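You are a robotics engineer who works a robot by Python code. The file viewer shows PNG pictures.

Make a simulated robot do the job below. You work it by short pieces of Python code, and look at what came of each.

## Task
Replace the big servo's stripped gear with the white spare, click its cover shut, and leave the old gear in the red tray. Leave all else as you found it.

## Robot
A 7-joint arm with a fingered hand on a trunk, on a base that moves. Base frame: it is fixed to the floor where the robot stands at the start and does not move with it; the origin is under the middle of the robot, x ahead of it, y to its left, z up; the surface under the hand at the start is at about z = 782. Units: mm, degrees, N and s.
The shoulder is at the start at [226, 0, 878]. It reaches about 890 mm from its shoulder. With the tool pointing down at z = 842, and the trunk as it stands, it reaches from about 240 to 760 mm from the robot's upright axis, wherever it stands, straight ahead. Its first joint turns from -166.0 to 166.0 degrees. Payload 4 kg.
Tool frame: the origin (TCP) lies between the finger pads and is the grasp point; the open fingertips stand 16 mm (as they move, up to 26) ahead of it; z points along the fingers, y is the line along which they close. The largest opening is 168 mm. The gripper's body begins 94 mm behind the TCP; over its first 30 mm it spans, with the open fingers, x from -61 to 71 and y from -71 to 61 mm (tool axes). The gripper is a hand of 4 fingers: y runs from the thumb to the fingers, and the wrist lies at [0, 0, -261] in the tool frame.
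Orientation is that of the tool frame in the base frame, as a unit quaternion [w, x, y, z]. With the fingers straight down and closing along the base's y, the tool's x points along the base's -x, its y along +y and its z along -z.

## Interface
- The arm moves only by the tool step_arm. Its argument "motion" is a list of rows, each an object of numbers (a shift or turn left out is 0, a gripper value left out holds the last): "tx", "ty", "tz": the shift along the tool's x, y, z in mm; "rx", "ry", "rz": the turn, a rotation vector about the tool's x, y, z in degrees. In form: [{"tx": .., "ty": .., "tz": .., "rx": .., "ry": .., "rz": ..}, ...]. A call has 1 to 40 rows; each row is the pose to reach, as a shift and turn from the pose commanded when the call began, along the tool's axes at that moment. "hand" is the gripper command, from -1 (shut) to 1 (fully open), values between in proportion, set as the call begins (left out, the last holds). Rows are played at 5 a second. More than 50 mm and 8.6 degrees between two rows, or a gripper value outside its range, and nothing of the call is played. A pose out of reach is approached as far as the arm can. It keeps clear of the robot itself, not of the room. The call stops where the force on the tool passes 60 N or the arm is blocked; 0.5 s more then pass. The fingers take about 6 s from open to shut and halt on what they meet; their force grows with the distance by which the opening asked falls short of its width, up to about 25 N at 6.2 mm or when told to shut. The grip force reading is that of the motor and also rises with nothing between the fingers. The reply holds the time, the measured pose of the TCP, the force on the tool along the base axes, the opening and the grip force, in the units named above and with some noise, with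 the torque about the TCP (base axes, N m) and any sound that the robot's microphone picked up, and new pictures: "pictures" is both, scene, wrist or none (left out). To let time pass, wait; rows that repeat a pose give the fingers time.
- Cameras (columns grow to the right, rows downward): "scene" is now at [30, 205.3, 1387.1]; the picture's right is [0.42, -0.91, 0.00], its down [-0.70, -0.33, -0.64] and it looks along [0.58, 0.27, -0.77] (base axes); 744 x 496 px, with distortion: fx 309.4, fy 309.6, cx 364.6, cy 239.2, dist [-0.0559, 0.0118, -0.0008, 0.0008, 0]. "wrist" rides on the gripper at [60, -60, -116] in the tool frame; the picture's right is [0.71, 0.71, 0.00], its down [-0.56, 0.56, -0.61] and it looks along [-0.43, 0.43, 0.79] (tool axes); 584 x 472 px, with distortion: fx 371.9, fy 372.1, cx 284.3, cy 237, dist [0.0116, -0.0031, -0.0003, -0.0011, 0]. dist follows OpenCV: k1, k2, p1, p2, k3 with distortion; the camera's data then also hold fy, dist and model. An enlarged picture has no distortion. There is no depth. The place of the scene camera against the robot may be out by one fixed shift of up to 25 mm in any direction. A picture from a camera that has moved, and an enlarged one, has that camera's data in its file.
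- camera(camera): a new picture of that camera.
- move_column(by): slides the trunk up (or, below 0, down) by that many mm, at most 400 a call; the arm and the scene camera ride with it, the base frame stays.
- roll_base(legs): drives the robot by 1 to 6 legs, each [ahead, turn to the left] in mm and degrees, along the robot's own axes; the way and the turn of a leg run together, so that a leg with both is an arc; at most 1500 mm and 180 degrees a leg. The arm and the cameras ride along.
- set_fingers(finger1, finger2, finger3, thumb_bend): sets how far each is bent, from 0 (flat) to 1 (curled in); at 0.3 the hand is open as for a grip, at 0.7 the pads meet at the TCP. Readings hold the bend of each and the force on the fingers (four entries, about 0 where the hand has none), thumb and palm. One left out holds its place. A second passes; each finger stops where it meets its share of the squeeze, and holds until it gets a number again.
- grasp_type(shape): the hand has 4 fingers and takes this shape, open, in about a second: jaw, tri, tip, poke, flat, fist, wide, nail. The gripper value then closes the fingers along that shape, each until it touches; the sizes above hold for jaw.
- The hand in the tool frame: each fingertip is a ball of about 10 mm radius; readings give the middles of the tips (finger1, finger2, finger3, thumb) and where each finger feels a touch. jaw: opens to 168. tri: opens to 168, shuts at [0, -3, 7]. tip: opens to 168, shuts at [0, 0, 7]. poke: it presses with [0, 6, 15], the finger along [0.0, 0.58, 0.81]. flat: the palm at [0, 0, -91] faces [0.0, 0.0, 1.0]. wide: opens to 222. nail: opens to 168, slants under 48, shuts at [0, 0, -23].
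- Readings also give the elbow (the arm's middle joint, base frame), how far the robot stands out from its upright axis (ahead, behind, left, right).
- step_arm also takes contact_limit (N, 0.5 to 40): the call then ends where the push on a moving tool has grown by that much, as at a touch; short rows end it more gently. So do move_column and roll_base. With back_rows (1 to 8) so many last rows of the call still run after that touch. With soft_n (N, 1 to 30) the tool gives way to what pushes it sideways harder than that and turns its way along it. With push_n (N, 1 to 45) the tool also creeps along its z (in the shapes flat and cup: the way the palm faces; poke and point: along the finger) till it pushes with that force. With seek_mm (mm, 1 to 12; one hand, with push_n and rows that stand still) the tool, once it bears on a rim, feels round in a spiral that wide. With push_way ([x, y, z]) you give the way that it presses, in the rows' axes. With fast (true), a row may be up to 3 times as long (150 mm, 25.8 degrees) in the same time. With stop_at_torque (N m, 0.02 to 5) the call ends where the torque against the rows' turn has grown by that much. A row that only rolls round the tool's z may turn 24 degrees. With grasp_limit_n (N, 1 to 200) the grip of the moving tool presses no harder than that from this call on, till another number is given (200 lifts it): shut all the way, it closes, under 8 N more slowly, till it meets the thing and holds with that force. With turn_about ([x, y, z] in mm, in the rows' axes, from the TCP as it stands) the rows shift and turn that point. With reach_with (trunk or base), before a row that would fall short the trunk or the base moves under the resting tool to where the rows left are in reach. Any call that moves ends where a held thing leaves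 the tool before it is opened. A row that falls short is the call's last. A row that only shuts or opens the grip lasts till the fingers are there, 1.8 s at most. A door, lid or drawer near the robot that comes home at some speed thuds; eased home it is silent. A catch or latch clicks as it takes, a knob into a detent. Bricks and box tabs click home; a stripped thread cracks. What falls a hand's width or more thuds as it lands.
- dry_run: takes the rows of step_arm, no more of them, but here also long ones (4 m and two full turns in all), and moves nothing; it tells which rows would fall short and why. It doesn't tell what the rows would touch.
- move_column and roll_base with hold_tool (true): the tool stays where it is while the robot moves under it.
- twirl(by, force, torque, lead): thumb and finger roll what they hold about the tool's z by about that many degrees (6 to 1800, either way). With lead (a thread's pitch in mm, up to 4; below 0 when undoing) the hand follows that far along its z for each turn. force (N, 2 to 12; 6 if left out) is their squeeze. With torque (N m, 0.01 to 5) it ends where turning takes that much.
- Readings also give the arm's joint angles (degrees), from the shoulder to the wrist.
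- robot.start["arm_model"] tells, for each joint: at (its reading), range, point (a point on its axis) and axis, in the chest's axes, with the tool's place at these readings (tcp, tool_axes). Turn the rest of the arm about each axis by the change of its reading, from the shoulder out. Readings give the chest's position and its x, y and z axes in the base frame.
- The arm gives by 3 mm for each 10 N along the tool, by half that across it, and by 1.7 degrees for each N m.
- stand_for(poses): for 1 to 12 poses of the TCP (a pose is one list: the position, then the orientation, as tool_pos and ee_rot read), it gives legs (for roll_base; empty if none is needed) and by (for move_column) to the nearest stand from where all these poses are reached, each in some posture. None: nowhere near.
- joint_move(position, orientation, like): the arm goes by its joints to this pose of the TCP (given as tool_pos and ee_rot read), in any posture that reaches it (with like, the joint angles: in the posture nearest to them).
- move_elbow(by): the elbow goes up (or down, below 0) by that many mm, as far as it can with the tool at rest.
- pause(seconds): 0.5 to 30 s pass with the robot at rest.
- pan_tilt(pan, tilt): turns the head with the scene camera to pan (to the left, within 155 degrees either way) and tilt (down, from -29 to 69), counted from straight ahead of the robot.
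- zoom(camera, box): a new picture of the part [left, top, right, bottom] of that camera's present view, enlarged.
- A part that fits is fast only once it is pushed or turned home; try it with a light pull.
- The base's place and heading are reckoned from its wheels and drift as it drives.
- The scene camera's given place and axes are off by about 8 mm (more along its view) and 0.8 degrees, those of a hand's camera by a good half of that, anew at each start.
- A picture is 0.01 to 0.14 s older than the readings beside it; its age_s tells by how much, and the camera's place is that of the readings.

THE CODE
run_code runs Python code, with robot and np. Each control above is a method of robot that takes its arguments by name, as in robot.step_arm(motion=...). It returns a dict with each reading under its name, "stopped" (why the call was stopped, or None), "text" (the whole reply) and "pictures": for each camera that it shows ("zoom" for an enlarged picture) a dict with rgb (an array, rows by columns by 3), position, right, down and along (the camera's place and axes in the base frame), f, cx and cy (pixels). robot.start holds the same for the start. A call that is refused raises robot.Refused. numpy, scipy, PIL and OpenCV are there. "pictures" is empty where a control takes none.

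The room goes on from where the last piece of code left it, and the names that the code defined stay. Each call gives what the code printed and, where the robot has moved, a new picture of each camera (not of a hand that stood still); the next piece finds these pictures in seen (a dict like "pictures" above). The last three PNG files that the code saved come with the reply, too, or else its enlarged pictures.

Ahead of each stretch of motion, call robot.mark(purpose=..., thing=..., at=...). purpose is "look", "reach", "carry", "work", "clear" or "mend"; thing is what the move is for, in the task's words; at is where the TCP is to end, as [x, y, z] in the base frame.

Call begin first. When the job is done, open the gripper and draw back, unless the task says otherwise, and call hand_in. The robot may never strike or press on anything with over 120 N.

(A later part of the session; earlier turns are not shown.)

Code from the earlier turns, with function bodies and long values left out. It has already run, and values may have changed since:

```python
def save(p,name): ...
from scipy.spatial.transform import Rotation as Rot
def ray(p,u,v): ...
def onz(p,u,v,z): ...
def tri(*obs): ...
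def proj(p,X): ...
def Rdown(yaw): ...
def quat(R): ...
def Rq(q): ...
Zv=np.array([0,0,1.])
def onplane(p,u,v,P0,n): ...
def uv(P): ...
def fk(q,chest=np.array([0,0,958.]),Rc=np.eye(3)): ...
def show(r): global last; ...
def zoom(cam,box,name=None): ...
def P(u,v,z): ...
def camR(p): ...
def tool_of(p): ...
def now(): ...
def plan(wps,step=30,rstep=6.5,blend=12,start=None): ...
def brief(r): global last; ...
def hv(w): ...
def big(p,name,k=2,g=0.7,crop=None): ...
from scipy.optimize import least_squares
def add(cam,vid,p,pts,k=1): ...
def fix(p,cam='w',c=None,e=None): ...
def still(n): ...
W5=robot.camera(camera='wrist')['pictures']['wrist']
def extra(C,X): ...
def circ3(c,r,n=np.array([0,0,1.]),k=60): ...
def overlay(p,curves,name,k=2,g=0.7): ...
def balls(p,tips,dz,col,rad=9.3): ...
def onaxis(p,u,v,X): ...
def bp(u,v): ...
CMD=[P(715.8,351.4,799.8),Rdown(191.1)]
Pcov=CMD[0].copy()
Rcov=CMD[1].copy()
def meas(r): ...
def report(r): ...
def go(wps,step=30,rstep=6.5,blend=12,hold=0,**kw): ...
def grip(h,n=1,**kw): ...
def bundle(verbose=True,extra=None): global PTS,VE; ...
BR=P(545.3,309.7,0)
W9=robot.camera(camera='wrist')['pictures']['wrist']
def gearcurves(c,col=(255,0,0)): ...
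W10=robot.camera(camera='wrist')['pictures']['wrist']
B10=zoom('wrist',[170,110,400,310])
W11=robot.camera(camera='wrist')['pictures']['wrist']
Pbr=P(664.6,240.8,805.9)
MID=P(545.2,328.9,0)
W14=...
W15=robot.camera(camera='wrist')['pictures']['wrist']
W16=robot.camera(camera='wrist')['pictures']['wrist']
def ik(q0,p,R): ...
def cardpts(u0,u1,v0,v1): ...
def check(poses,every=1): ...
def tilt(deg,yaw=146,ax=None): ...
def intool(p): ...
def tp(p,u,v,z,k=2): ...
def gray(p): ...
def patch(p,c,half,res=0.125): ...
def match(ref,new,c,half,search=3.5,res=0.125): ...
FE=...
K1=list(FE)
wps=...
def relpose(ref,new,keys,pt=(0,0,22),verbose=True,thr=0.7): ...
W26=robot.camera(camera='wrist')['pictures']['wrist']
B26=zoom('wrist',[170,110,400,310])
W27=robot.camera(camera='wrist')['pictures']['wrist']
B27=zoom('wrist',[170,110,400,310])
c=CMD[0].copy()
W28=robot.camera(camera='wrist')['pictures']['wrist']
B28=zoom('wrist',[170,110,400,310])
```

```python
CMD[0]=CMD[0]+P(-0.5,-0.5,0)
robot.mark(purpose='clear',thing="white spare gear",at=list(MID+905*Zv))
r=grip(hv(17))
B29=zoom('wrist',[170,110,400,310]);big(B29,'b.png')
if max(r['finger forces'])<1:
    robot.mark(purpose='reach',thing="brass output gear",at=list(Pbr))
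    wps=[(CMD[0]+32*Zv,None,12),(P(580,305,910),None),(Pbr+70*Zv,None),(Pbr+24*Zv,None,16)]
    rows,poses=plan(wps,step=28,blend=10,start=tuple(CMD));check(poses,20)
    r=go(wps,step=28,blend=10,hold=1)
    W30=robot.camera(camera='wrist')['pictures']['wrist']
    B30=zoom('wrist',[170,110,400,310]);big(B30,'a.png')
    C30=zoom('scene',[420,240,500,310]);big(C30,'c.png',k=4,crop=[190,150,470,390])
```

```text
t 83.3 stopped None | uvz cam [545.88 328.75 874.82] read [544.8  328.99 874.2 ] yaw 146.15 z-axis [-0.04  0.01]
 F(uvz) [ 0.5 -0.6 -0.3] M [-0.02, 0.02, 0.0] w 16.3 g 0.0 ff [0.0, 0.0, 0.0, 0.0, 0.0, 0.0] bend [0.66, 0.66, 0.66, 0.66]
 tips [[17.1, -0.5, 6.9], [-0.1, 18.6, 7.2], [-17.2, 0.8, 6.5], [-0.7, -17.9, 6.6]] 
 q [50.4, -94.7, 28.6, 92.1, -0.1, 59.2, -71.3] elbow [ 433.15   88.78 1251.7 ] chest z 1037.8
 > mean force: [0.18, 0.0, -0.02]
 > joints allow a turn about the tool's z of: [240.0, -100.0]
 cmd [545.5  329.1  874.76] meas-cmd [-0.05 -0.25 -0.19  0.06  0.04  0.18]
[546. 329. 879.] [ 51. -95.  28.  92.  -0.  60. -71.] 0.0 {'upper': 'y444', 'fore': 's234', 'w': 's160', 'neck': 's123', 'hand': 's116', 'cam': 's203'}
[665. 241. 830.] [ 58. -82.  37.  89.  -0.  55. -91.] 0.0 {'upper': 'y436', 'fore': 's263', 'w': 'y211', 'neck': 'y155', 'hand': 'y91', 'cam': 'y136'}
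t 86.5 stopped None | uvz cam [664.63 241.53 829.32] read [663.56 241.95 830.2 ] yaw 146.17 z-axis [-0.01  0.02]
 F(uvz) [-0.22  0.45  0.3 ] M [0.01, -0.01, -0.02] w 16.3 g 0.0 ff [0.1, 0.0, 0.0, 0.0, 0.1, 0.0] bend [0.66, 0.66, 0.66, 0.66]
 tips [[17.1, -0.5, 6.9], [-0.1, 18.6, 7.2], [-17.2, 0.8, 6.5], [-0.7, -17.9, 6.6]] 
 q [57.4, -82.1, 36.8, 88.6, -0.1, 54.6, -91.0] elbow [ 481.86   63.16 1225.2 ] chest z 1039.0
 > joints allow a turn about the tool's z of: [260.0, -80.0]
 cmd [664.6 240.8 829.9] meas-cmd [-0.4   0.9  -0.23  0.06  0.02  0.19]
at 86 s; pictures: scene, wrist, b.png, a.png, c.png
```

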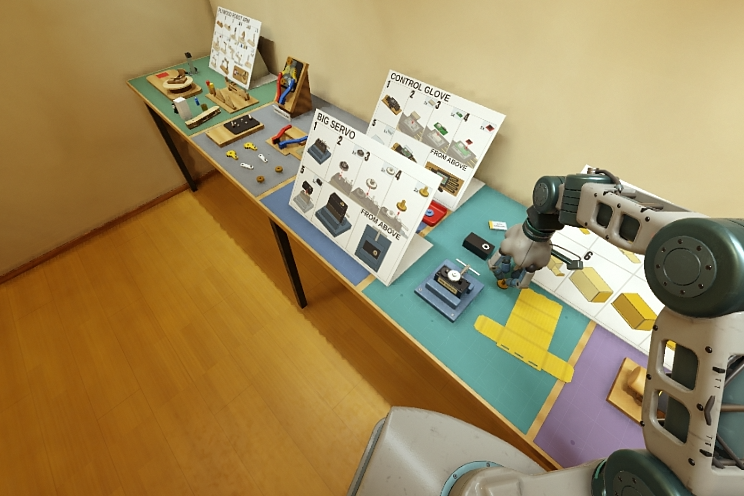

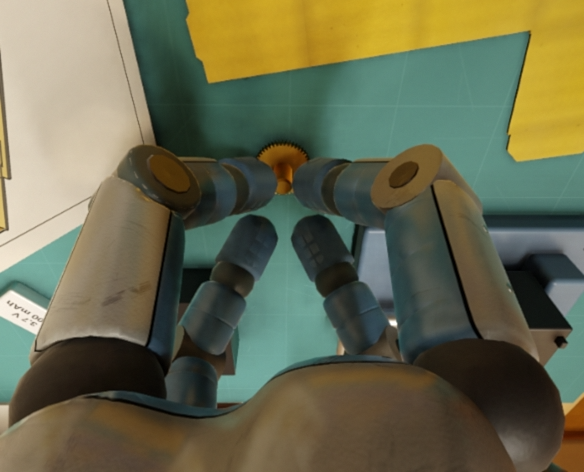

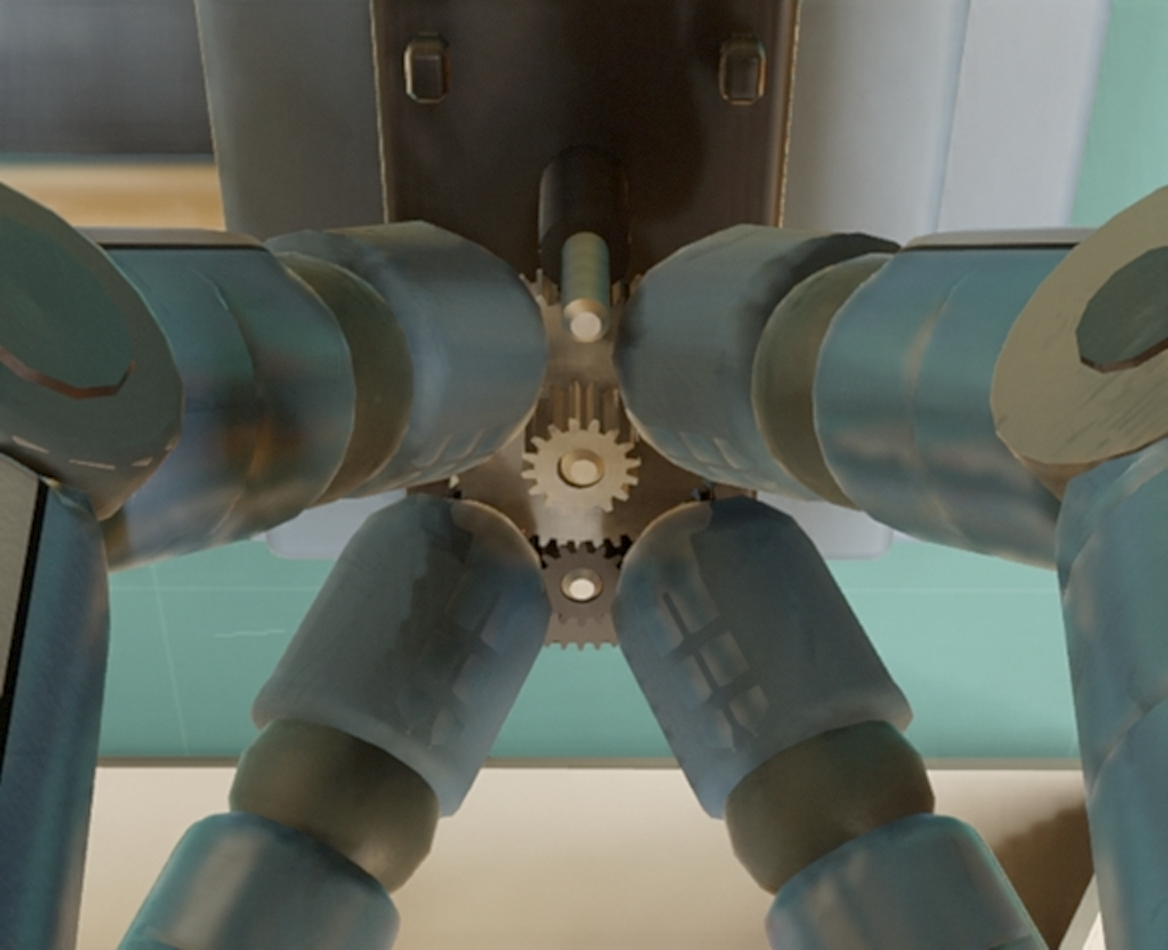

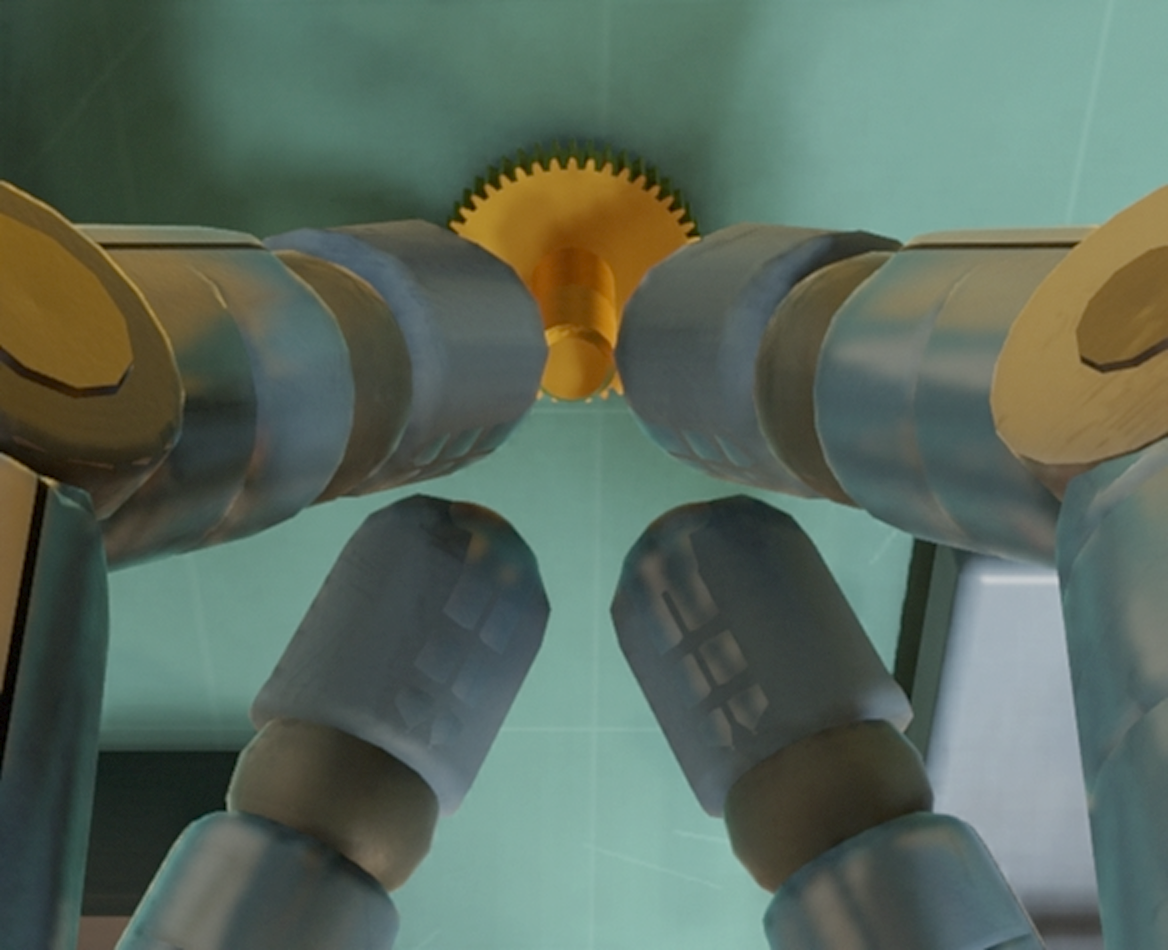

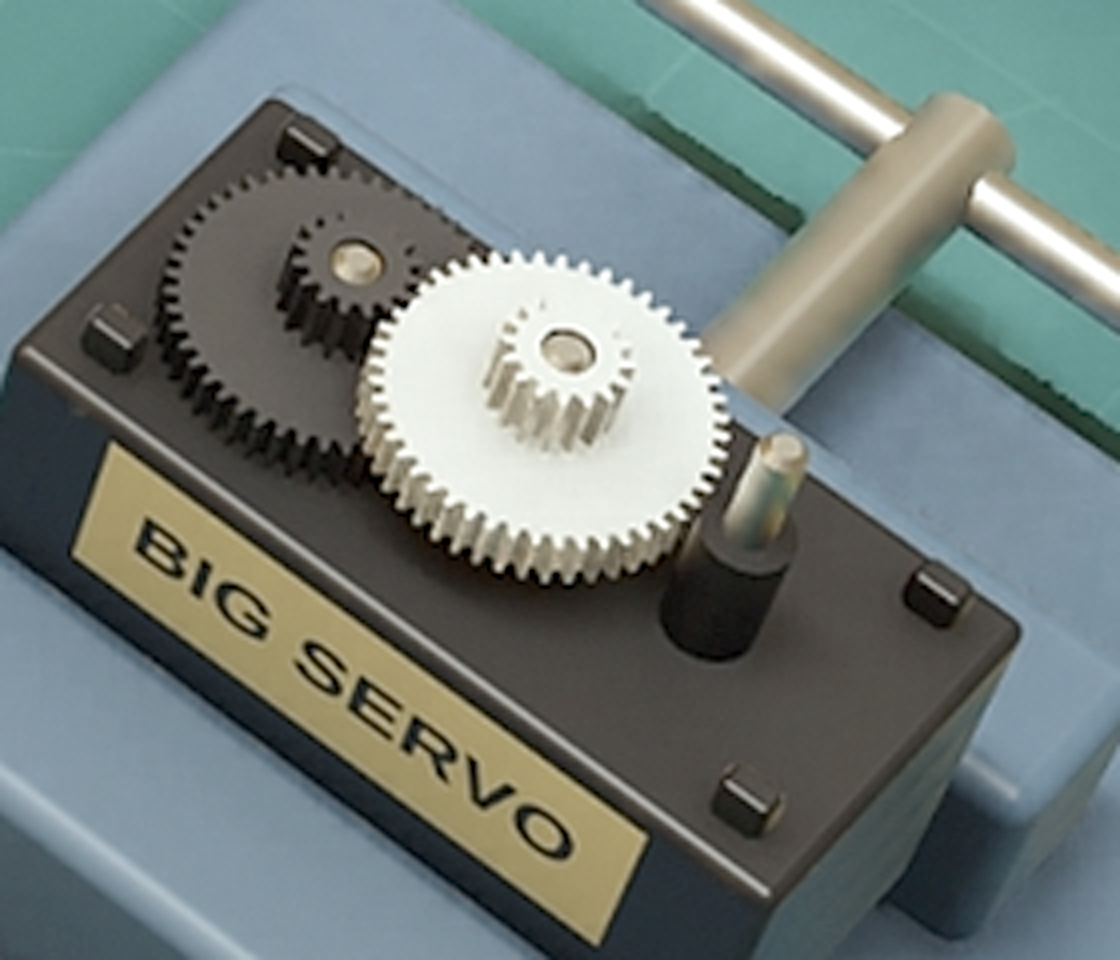

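```python
o=tp(B30,577,368,-25.0)-tp(B10,578,527,-1.3);print(o)
o=np.clip(o[:2],-1.2,1.2)
r=go([(CMD[0]+P(o[0],o[1],-23.8),None)],step=8,hold=1)
B31=zoom('wrist',[170,110,400,310]);big(B31,'b.png')
if r['stopped'] is None and max(r['finger forces'])<1:
    r=grip(-1,2,grasp_limit_n=10)
    B32=zoom('wrist',[170,110,400,310]);big(B32,'a.png')
```

```text
[  0.09  -2.3  -23.7 ]
t 87.9 stopped None | uvz cam [665.8  241.02 804.66] read [663.47 241.46 804.3 ] yaw 146.14 z-axis [-0.02 -0.03]
 F(uvz) [ 0.4   0.54 -0.4 ] M [-0.01, -0.03, 0.02] w 16.3 g 0.0 ff [0.1, 0.0, 0.1, 0.1, 0.0, 0.0] bend [0.66, 0.66, 0.66, 0.66]
 tips [[17.1, -0.5, 6.9], [-0.1, 18.6, 7.2], [-17.2, 0.8, 6.5], [-0.7, -17.9, 6.6]] 
 q [57.4, -82.0, 39.4, 89.7, -0.1, 50.9, -91.1] elbow [ 488.86   68.7  1218.  ] chest z 1038.7
 > joints allow a turn about the tool's z of: [260.0, -80.0]
 cmd [664.69 239.6  806.1 ] meas-cmd [ 0.18  1.6  -1.59  0.04  0.03  0.17]
t 89.4 stopped None | uvz cam [664.31 240.85 805.73] read [664.22 241.12 804.6 ] yaw 146.19 z-axis [-0.09  0.02]
 F(uvz) [ 1.06 -0.9   2.1 ] M [0.01, -0.06, 0.02] w 2.2 g 7.9 ff [6.5, 8.3, 7.9, 0.1, 9.9, 0.1] bend [0.68, 0.68, 0.68, 0.7]
 tips [[12.5, 0.8, 6.8], [0.2, 14.4, 7.8], [-12.9, -0.9, 8.1], [0.0, -11.3, 7.9]] 
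 q [57.5, -82.1, 39.4, 89.7, -0.1, 50.9, -91.1] elbow [ 488.86   68.7  1218.  ] chest z 1038.7
 > mean force: [0.43, -0.15, 1.06]
 > touch: [[12.3, -1.5, 16.9], [0.0, 14.1, 17.5], [-12.7, 1.5, 16.4], [-0.7, -12.2, 17.0]]
 > joints allow a turn about the tool's z of: [260.0, -80.0]
 cmd [664.69 239.6  806.1 ] meas-cmd [-0.41  1.36 -0.82  0.01  0.05  0.12]
at 89 s; pictures: scene, wrist, b.png, a.png
```

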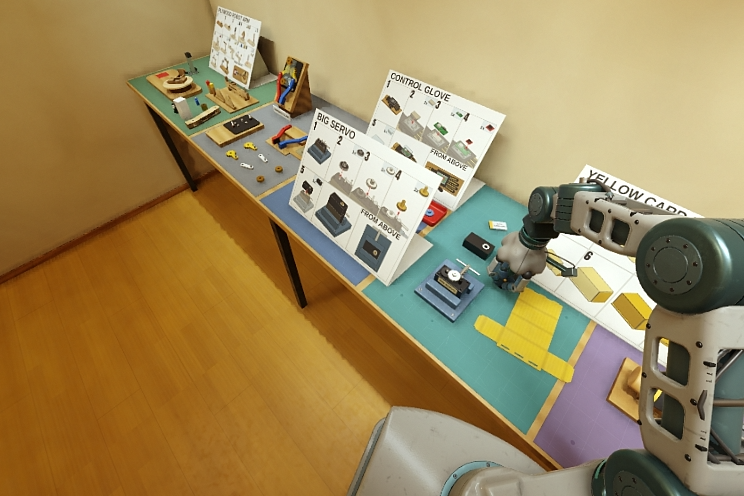

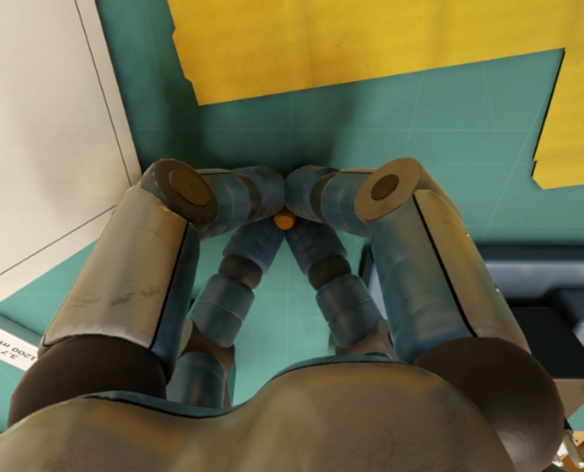

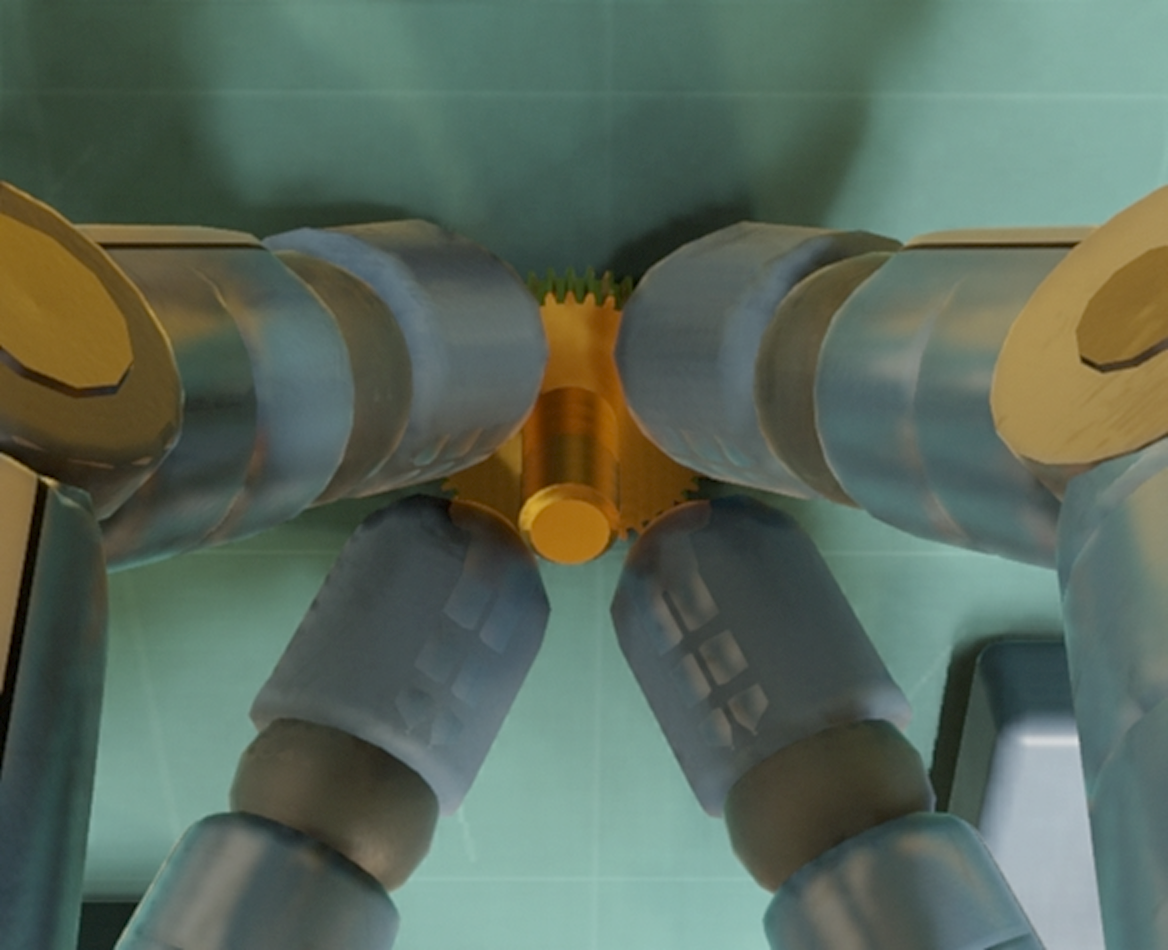

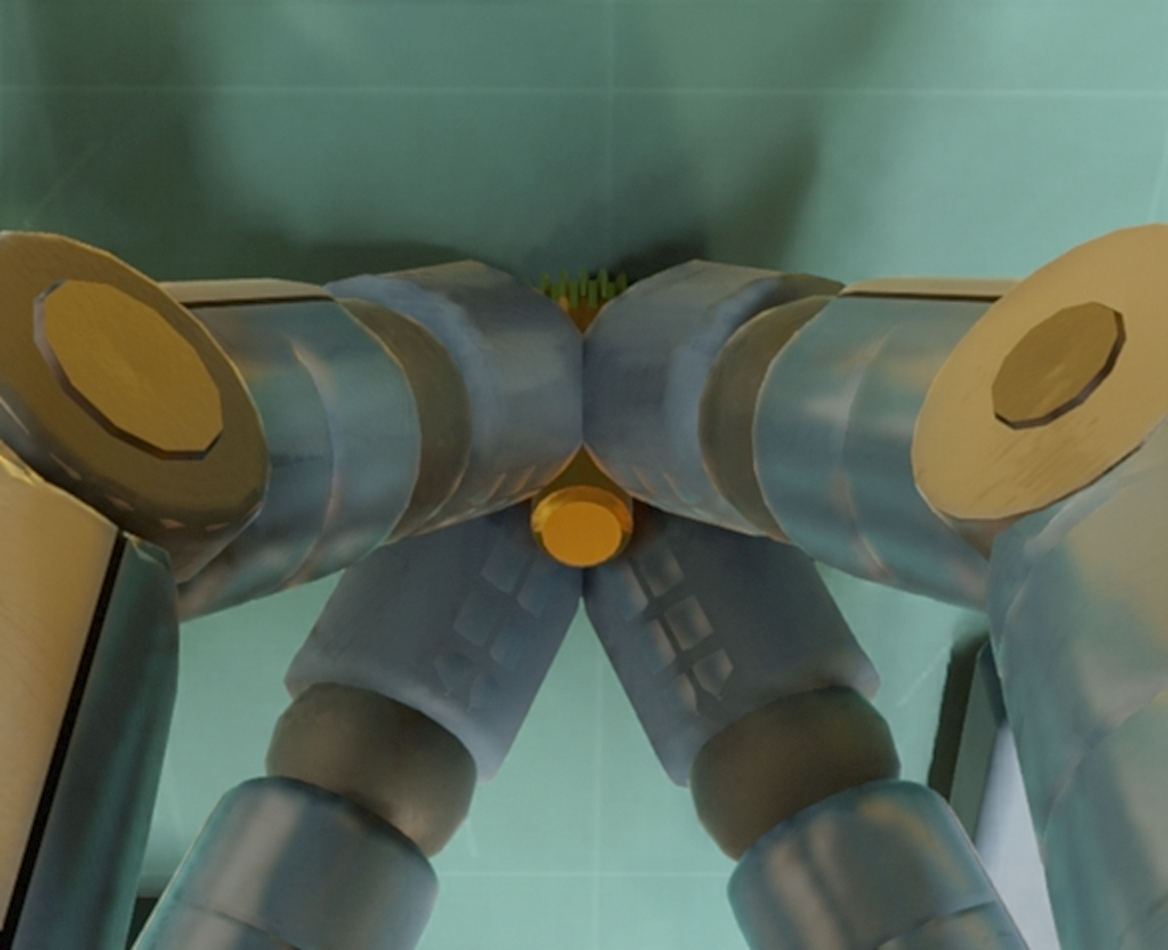

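```python
robot.mark(purpose='carry',thing="brass output gear",at=list(BR+883.5*Zv))
CMD[0]=CMD[0]+P(0,0.4,-0.3)
CMD[1]=Rot.from_rotvec(np.radians(P(0.05,0,0.17))).as_matrix()@CMD[1]
wps=[(CMD[0]+14*Zv,None,7),(P(660,244,890),Rdown(146)),(P(580,290,924),None),(BR+922*Zv,None,20),(BR+907*Zv,None,8)]
r=go(wps,step=28,blend=10,hold=2)
W33=robot.camera(camera='wrist')['pictures']['wrist']
B33=zoom('wrist',[170,110,400,310]);big(B33,'a.png')
K2=[k for k in K1 if k!='pin']
print('W9-W10',relpose(W10,W9,K2));print('W11-W10',relpose(W10,W11,K2));print('now-W10',relpose(W10,W33,K2));print('now-W11',relpose(W11,W33,K2))
```

```text
t 92.8 stopped None | uvz cam [545.41 309.93 906.49] read [546.48 310.8  906.1 ] yaw 146.12 z-axis [-0.06  0.06]
 F(uvz) [0.15 0.28 0.5 ] M [0.01, 0.0, 0.0] w 2.4 g 10.0 ff [8.5, 9.9, 9.8, 0.1, 11.7, 0.0] bend [0.68, 0.68, 0.68, 0.7]
 tips [[12.5, 0.8, 6.8], [0.2, 14.2, 6.5], [-12.9, -0.9, 8.1], [0.0, -11.3, 7.9]] 
 q [51.6, -94.6, 23.1, 93.8, -0.1, 63.1, -72.6] elbow [ 422.1    67.11 1263.5 ] chest z 1036.9
 > mean force: [-0.23, 0.01, 0.12]
 > touch: [[11.8, 0.1, 17.3], [0.2, 14.1, 17.4], [-13.6, 1.7, 18.1], [-1.3, -12.0, 17.8]]
 > joints allow a turn about the tool's z of: [240.0, -100.0]
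 cmd [545.3 309.7 907. ] meas-cmd [ 0.54  0.58 -0.67  0.07  0.1   0.16]
    [(('cF', 0.86), [1.4, 2.6]), (('scr', 0.97), [-0.1, 0.4]), (('rod', 0.93), [-0.1, -1.0]), (('plB', 0.97), [0.1, 0.1]), (('plF', 0.99), [-1.5, -1.5])] [-0.64  0.31 -0.05 -0.08 -0.14 -0.05]
W9-W10 [-0.56  0.42 -0.34 -0.06 -0.1  -0.04]
    [(('cF', 0.91), [0.4, -0.7]), (('scr', 0.98), [-0.1, 0.6]), (('spot', 0.91), [-0.1, -0.1]), (('rod', 0.94), [-1.1, 1.3]), (('plB', 0.96), [0.8, -0.8]), (('plF', 0.98), [-0.0, 0.0])] [-0.07  0.48  1.67  0.14 -0.05 -0.02]
W11-W10 [-0.26  0.4  28.02  0.1  -0.06 -0.03]
    [(('cF', 0.84), [0.9, -0.2]), (('scr', 0.97), [-0.4, -0.1]), (('spot', 0.91), [0.3, 0.1]), (('rod', 0.95), [-3.5, 0.6]), (('plB', 0.96), [1.8, -0.4]), (('plF', 0.99), [-0.6, 0.1])] [ 0.2  -0.74  1.04  0.04 -0.09 -0.  ]
now-W10 [ 0.73  0.61 23.25  0.21 -0.09  0.21]
    [(('tabB', 0.9), [0.2, 1.3]), (('cF', 0.95), [0.7, -0.5]), (('cB', 0.9), [-0.3, 0.6]), (('scr', 0.96), [-0.6, -0.8]), (('spot', 0.91), [0.4, 0.1]), (('rod', 0.98), [-1.1, -1.0]), (('plB', 0.98), [1.6, 0.2]), (('plF', 0.98), [-0.6, 0.0])] [ 0.23 -1.19 -0.33 -0.12 -0.06  0.02]
now-W11 [ 0.98  0.19 -4.5   0.09 -0.04  0.24]
at 93 s; pictures: scene, wrist, a.png
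```

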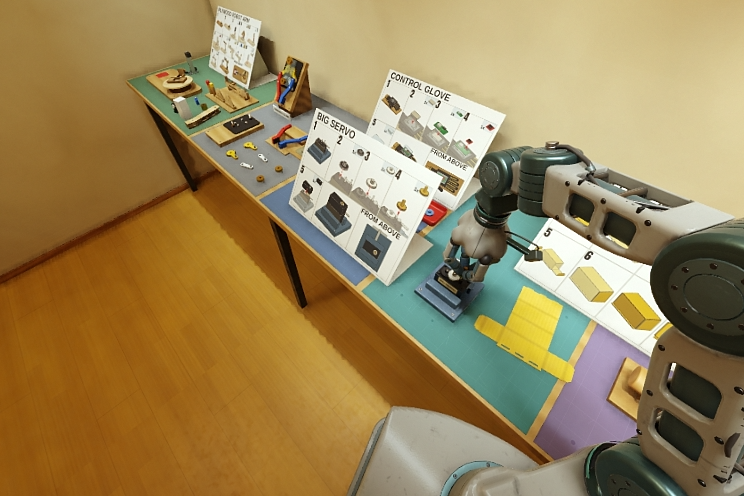

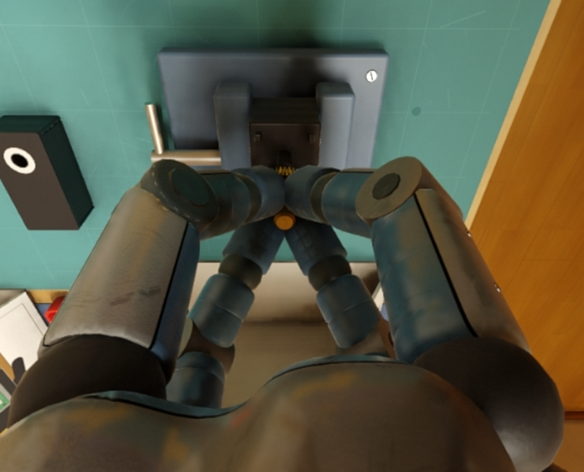

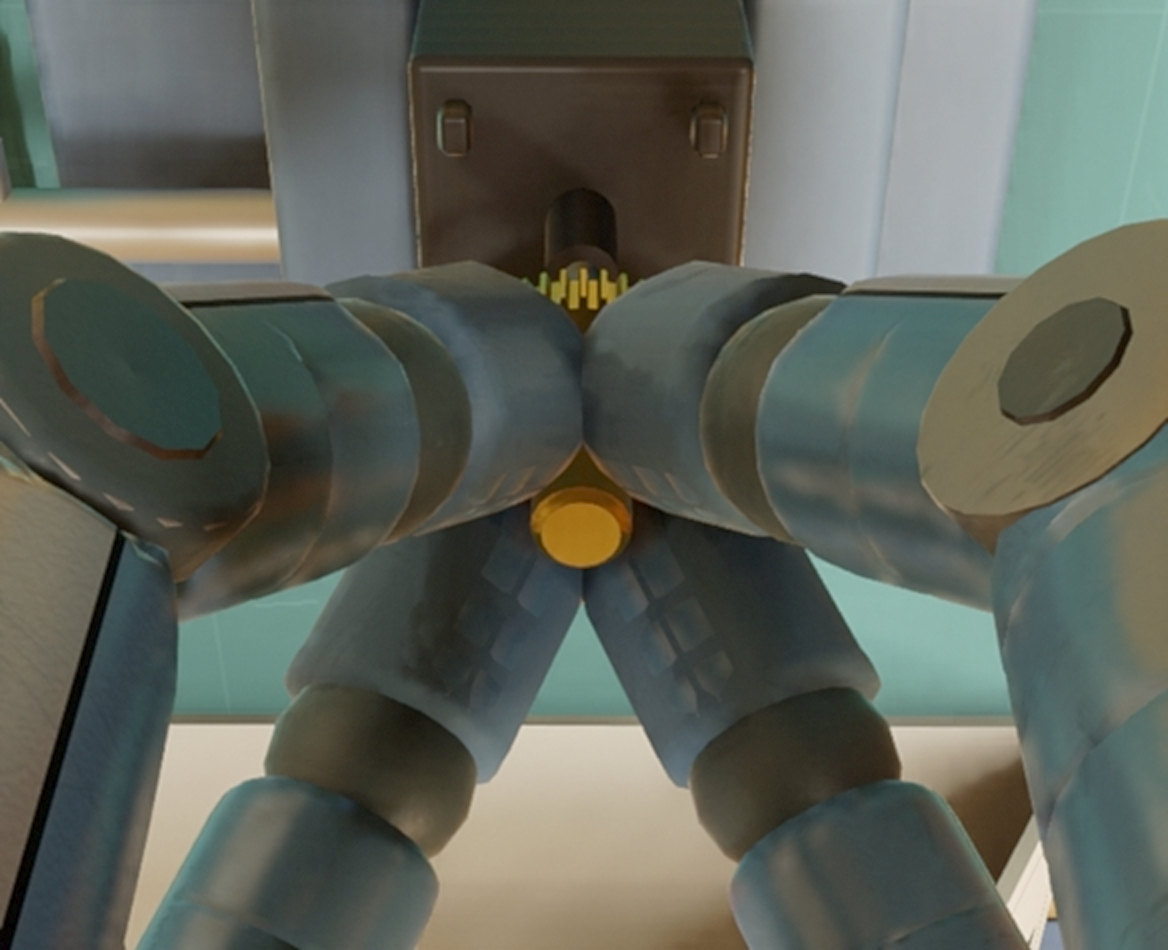

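```python
d28=relpose(W28,W33,K2);print('now-W28',d28)
dv=-0.5*(0.9+(d28[1]+19.1));print(dv)
dv=float(np.clip(dv,-1.2,0))
r=go([(CMD[0]+P(0.15,dv,-8.5),None)],step=4,hold=1)
W34=robot.camera(camera='wrist')['pictures']['wrist']
a=relpose(W10,W34,K2);b=relpose(W28,W34,K2);print('now-W10',a,'now-W28',b)
eu=0.5*((a[0]-0.9)+b[0]);ev=0.5*((a[1]+0.3)+(b[1]+19.1));print('err',eu,ev)
if np.hypot(eu,ev)<1.0:
    robot.mark(purpose='work',thing="brass output gear onto its pin",at=list(BR+883.5*Zv))
    c=CMD[0].copy()
    r=go([(c+P(-eu,-ev,-2),None),(c+P(-eu,-ev,-19),None)],step=1.5,blend=0,contact_limit=4)
    W35=robot.camera(camera='wrist')['pictures']['wrist'];print('now-W10',relpose(W10,W35,K2))
B35=zoom('wrist',[170,110,400,310]);big(B35,'a.png')
```

```text
[(('scr', 0.95), [1.8, -1.4]), (('spot', 0.91), [1.0, -0.6]), (('rod', 0.85), [-6.8, -1.9]), (('plB', 0.89), [1.3, 4.0]), (('plF', 0.93), [-3.7, 2.1])] [ 0.69 -0.46  0.3   0.01  0.02  0.06]
now-W28 [  0.06 -19.36  31.8    0.06   0.04   0.03]
-0.3211284474247876
t 94.3 stopped None | uvz cam [545.74 310.26 898.58] read [545.63 311.15 897.3 ] yaw 146.18 z-axis [-0.02  0.06]
 F(uvz) [-0.3   0.56 -0.2 ] M [0.0, 0.02, -0.05] w 2.4 g 10.1 ff [8.5, 9.8, 9.7, 0.0, 11.7, 0.0] bend [0.68, 0.68, 0.68, 0.7]
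 tips [[12.5, 0.8, 6.8], [0.2, 14.2, 6.5], [-12.9, -0.9, 8.1], [0.0, -11.3, 7.9]] 
 q [51.6, -94.8, 23.8, 94.4, -0.1, 61.8, -72.5] elbow [ 423.39   65.25 1261.1 ] chest z 1036.9
 > touch: [[11.9, 0.3, 16.9], [-0.8, 13.9, 17.8], [-13.2, 1.3, 16.6], [-1.6, -11.7, 17.9]]
 > joints allow a turn about the tool's z of: [240.0, -100.0]
 cmd [545.45 309.38 898.5 ] meas-cmd [ 0.25  1.24 -0.43  0.06  0.08  0.2 ]
    [(('tabF', 0.72), [-1.3, -2.0]), (('cF', 0.85), [-0.0, 0.1]), (('cB', 0.82), [3.7, 0.6]), (('scr', 0.97), [-0.6, 0.5]), (('spot', 0.91), [0.1, 0.2]), (('rod', 0.97), [-0.7, 1.5]), (('plB', 0.95), [0.0, -1.5]), (('plF', 0.98), [0.6, -0.1])] [-0.19 -0.86  1.03  0.01 -0.04 -0.05]
    [(('tabB', 0.74), [0.5, 1.2]), (('scr', 0.96), [1.3, -1.4]), (('spot', 0.92), [0.5, -0.5]), (('rod', 0.87), [-4.3, -3.7]), (('plB', 0.9), [1.2, 1.2]), (('plF', 0.95), [-4.5, 0.9])] [-0.23 -0.41  0.52 -0.06 -0.04  0.02]
now-W10 [ 0.58  0.85 15.3   0.19 -0.06  0.24] now-W28 [ -0.32 -18.99  24.    -0.01  -0.04   0.06]
err -0.32138344284402004 0.6283581513576085
t 97.7 stopped stopped in row 14: the force on the tool changed by as much as was asked; the commanded pose now lies on the row's line, as far along as the tool got | uvz cam [545.75 308.16 882.77] read [545.93 309.47 883.3 ] yaw 146.27 z-axis [-0.08  0.04]
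 F(uvz) [ 0.19 -0.64  0.4 ] M [-0.06, 0.0, -0.01] w 2.4 g 10.2 ff [8.6, 9.8, 10.0, 0.0, 11.8, 0.0] bend [0.68, 0.68, 0.68, 0.7]
 tips [[12.5, 0.8, 6.8], [0.2, 14.2, 6.5], [-12.9, -0.9, 8.1], [0.0, -11.3, 7.9]] 
 q [51.9, -94.9, 25.1, 95.8, -0.1, 59.1, -72.6] elbow [ 423.71   75.96 1262.1 ] chest z 1036.9
 > touch: [[12.1, -0.1, 17.0], [-0.1, 13.8, 18.0], [-13.0, 1.4, 17.2], [-0.3, -12.9, 18.7]]
 > joints allow a turn about the tool's z of: [240.0, -100.0]
 > stopped in row 14: the force on the tool changed by as much as was asked; the commanded pose now lies on the row's line, as far along as the tool got
 cmd [545.77 308.75 882.98] meas-cmd [ 0.05 -0.06  0.    0.06  0.11  0.24]
    [(('cF', 0.95), [3.4, -0.4]), (('cB', 0.75), [-0.7, 0.9]), (('scr', 0.97), [-1.0, 0.0]), (('spot', 0.92), [-0.3, -0.1]), (('rod', 0.97), [-1.1, -0.8]), (('plB', 0.97), [0.9, 0.3]), (('plF', 0.99), [0.2, 0.0])] [-0.43  0.32  1.11  0.04 -0.09 -0.09]
now-W10 [ 0.76 -0.01 -0.4   0.2  -0.07  0.28]
at 98 s; pictures: scene, wrist, a.png
```

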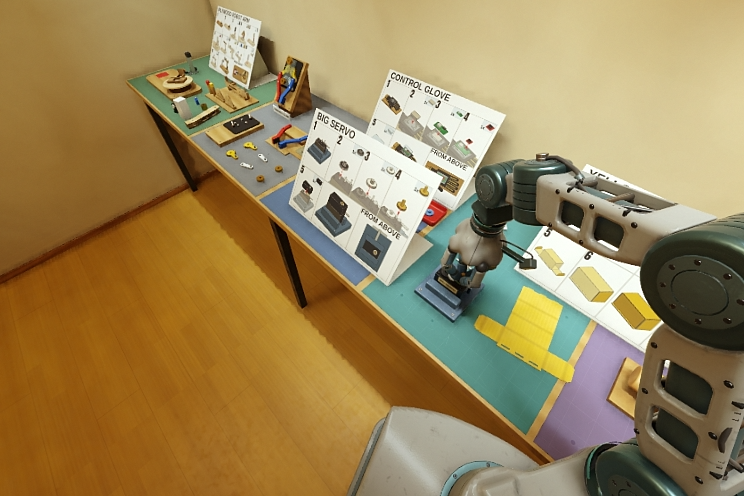

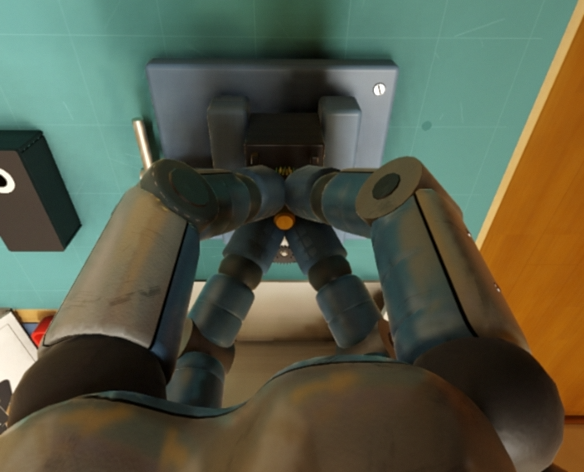

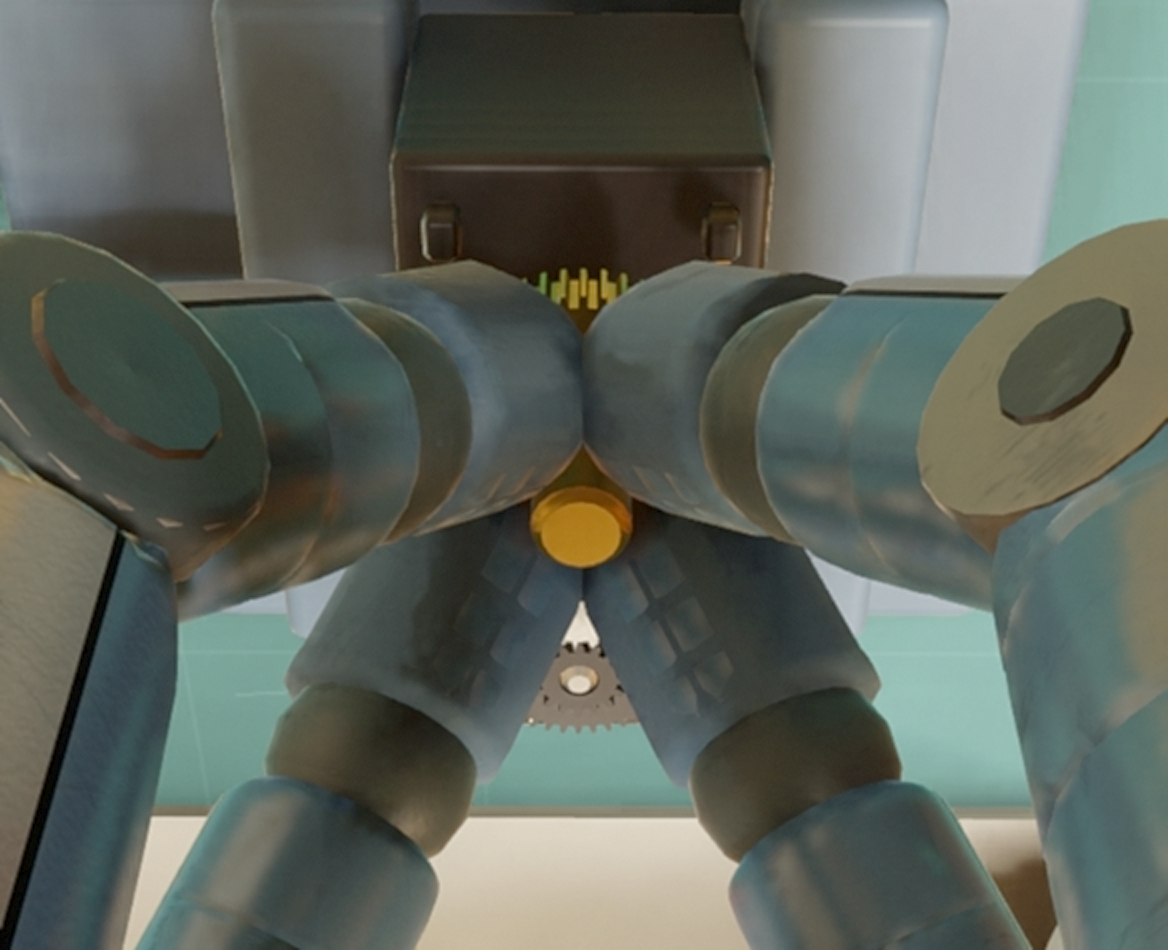

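```python
robot.mark(purpose='clear',thing="brass output gear",at=list(BR+920*Zv))
r=grip(hv(18))
B36=zoom('wrist',[170,110,400,310]);big(B36,'b.png')
if max(r['finger forces'])<1:
    CMD[0]=CMD[0]+P(0,0.5,0)
    CMD[1]=Rot.from_rotvec(np.radians(P(0.06,0.08,0.2))).as_matrix()@CMD[1]
    robot.mark(purpose='reach',thing="big servo's cover",at=list(Pcov))
    wps=[(CMD[0]+32*Zv,None,12),(P(600,322,920),Rdown(160)),(Pcov+100*Zv,Rcov),(Pcov+45*Zv,None,20)]
    r=go(wps,step=26,blend=10,hold=1,hand=hv(90))
    W37=robot.camera(camera='wrist')['pictures']['wrist']
    B37=zoom('wrist',[130,60,460,380])
    # the cover as it sat in the hand when it was set down
    p5,R5=tool_of(W5);cov_t=[R5.T@(PTS[n]-p5) for n in ('c_fl','c_fr','c_br','c_bl','c_fl')]
    overlay(fix(B37),[(np.array([Pcov+0.5*Zv+Rcov@c for c in cov_t]),(255,0,0))],'a.png')
    C37=zoom('scene',[420,240,500,310]);big(C37,'c.png',k=4,crop=[190,150,470,390])
```

```text
t 98.7 stopped None | uvz cam [545.64 308.41 882.69] read [545.77 309.71 883.2 ] yaw 146.28 z-axis [-0.09  0.06]
 F(uvz) [ 0.3  -0.05  0.5 ] M [0.02, -0.01, 0.0] w 20.2 g 0.1 ff [0.0, 0.1, 0.0, 0.1, 0.0, 0.1] bend [0.66, 0.66, 0.66, 0.65]
 tips [[18.5, 0.1, 6.0], [-0.1, 18.7, 6.0], [-18.7, -0.4, 6.6], [-0.2, -18.6, 5.6]] 
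 q [51.9, -94.9, 25.1, 95.7, -0.1, 59.1, -72.6] elbow [ 423.71   75.96 1262.1 ] chest z 1036.9
 > mean force: [0.33, -0.32, 0.01]
 > joints allow a turn about the tool's z of: [240.0, -100.0]
 cmd [545.77 308.75 882.98] meas-cmd [-0.08  0.18 -0.08  0.07  0.12  0.24]
t 102.1 stopped None | uvz cam [714.29 350.49 845.02] read [715.61 352.22 845.3 ] yaw -169.30 z-axis [0.09 0.21]
 F(uvz) [-0.04 -0.2  -0.5 ] M [-0.02, 0.05, 0.0] w 89.9 g 0.1 ff [0.0, 0.1, 0.0, 0.0, 0.1, 0.1] bend [0.49, 0.49, 0.49, 0.48]
 tips [[53.8, 0.3, 7.0], [0.0, 53.9, 7.0], [-53.8, -0.6, 7.1], [-0.2, -55.0, 5.5]] 
 q [36.8, -64.1, 47.9, 65.2, -0.3, 66.6, -132.7] elbow [ 529.46  146.7  1182.5 ] chest z 1036.4
 > joints allow a turn about the tool's z of: [310.0, -40.0]
 cmd [715.8 351.4 844.8] meas-cmd [-0.98 -0.22  0.33  0.18 -0.13 -0.44]
at 102 s; pictures: scene, wrist, b.png, a.png, c.png
```

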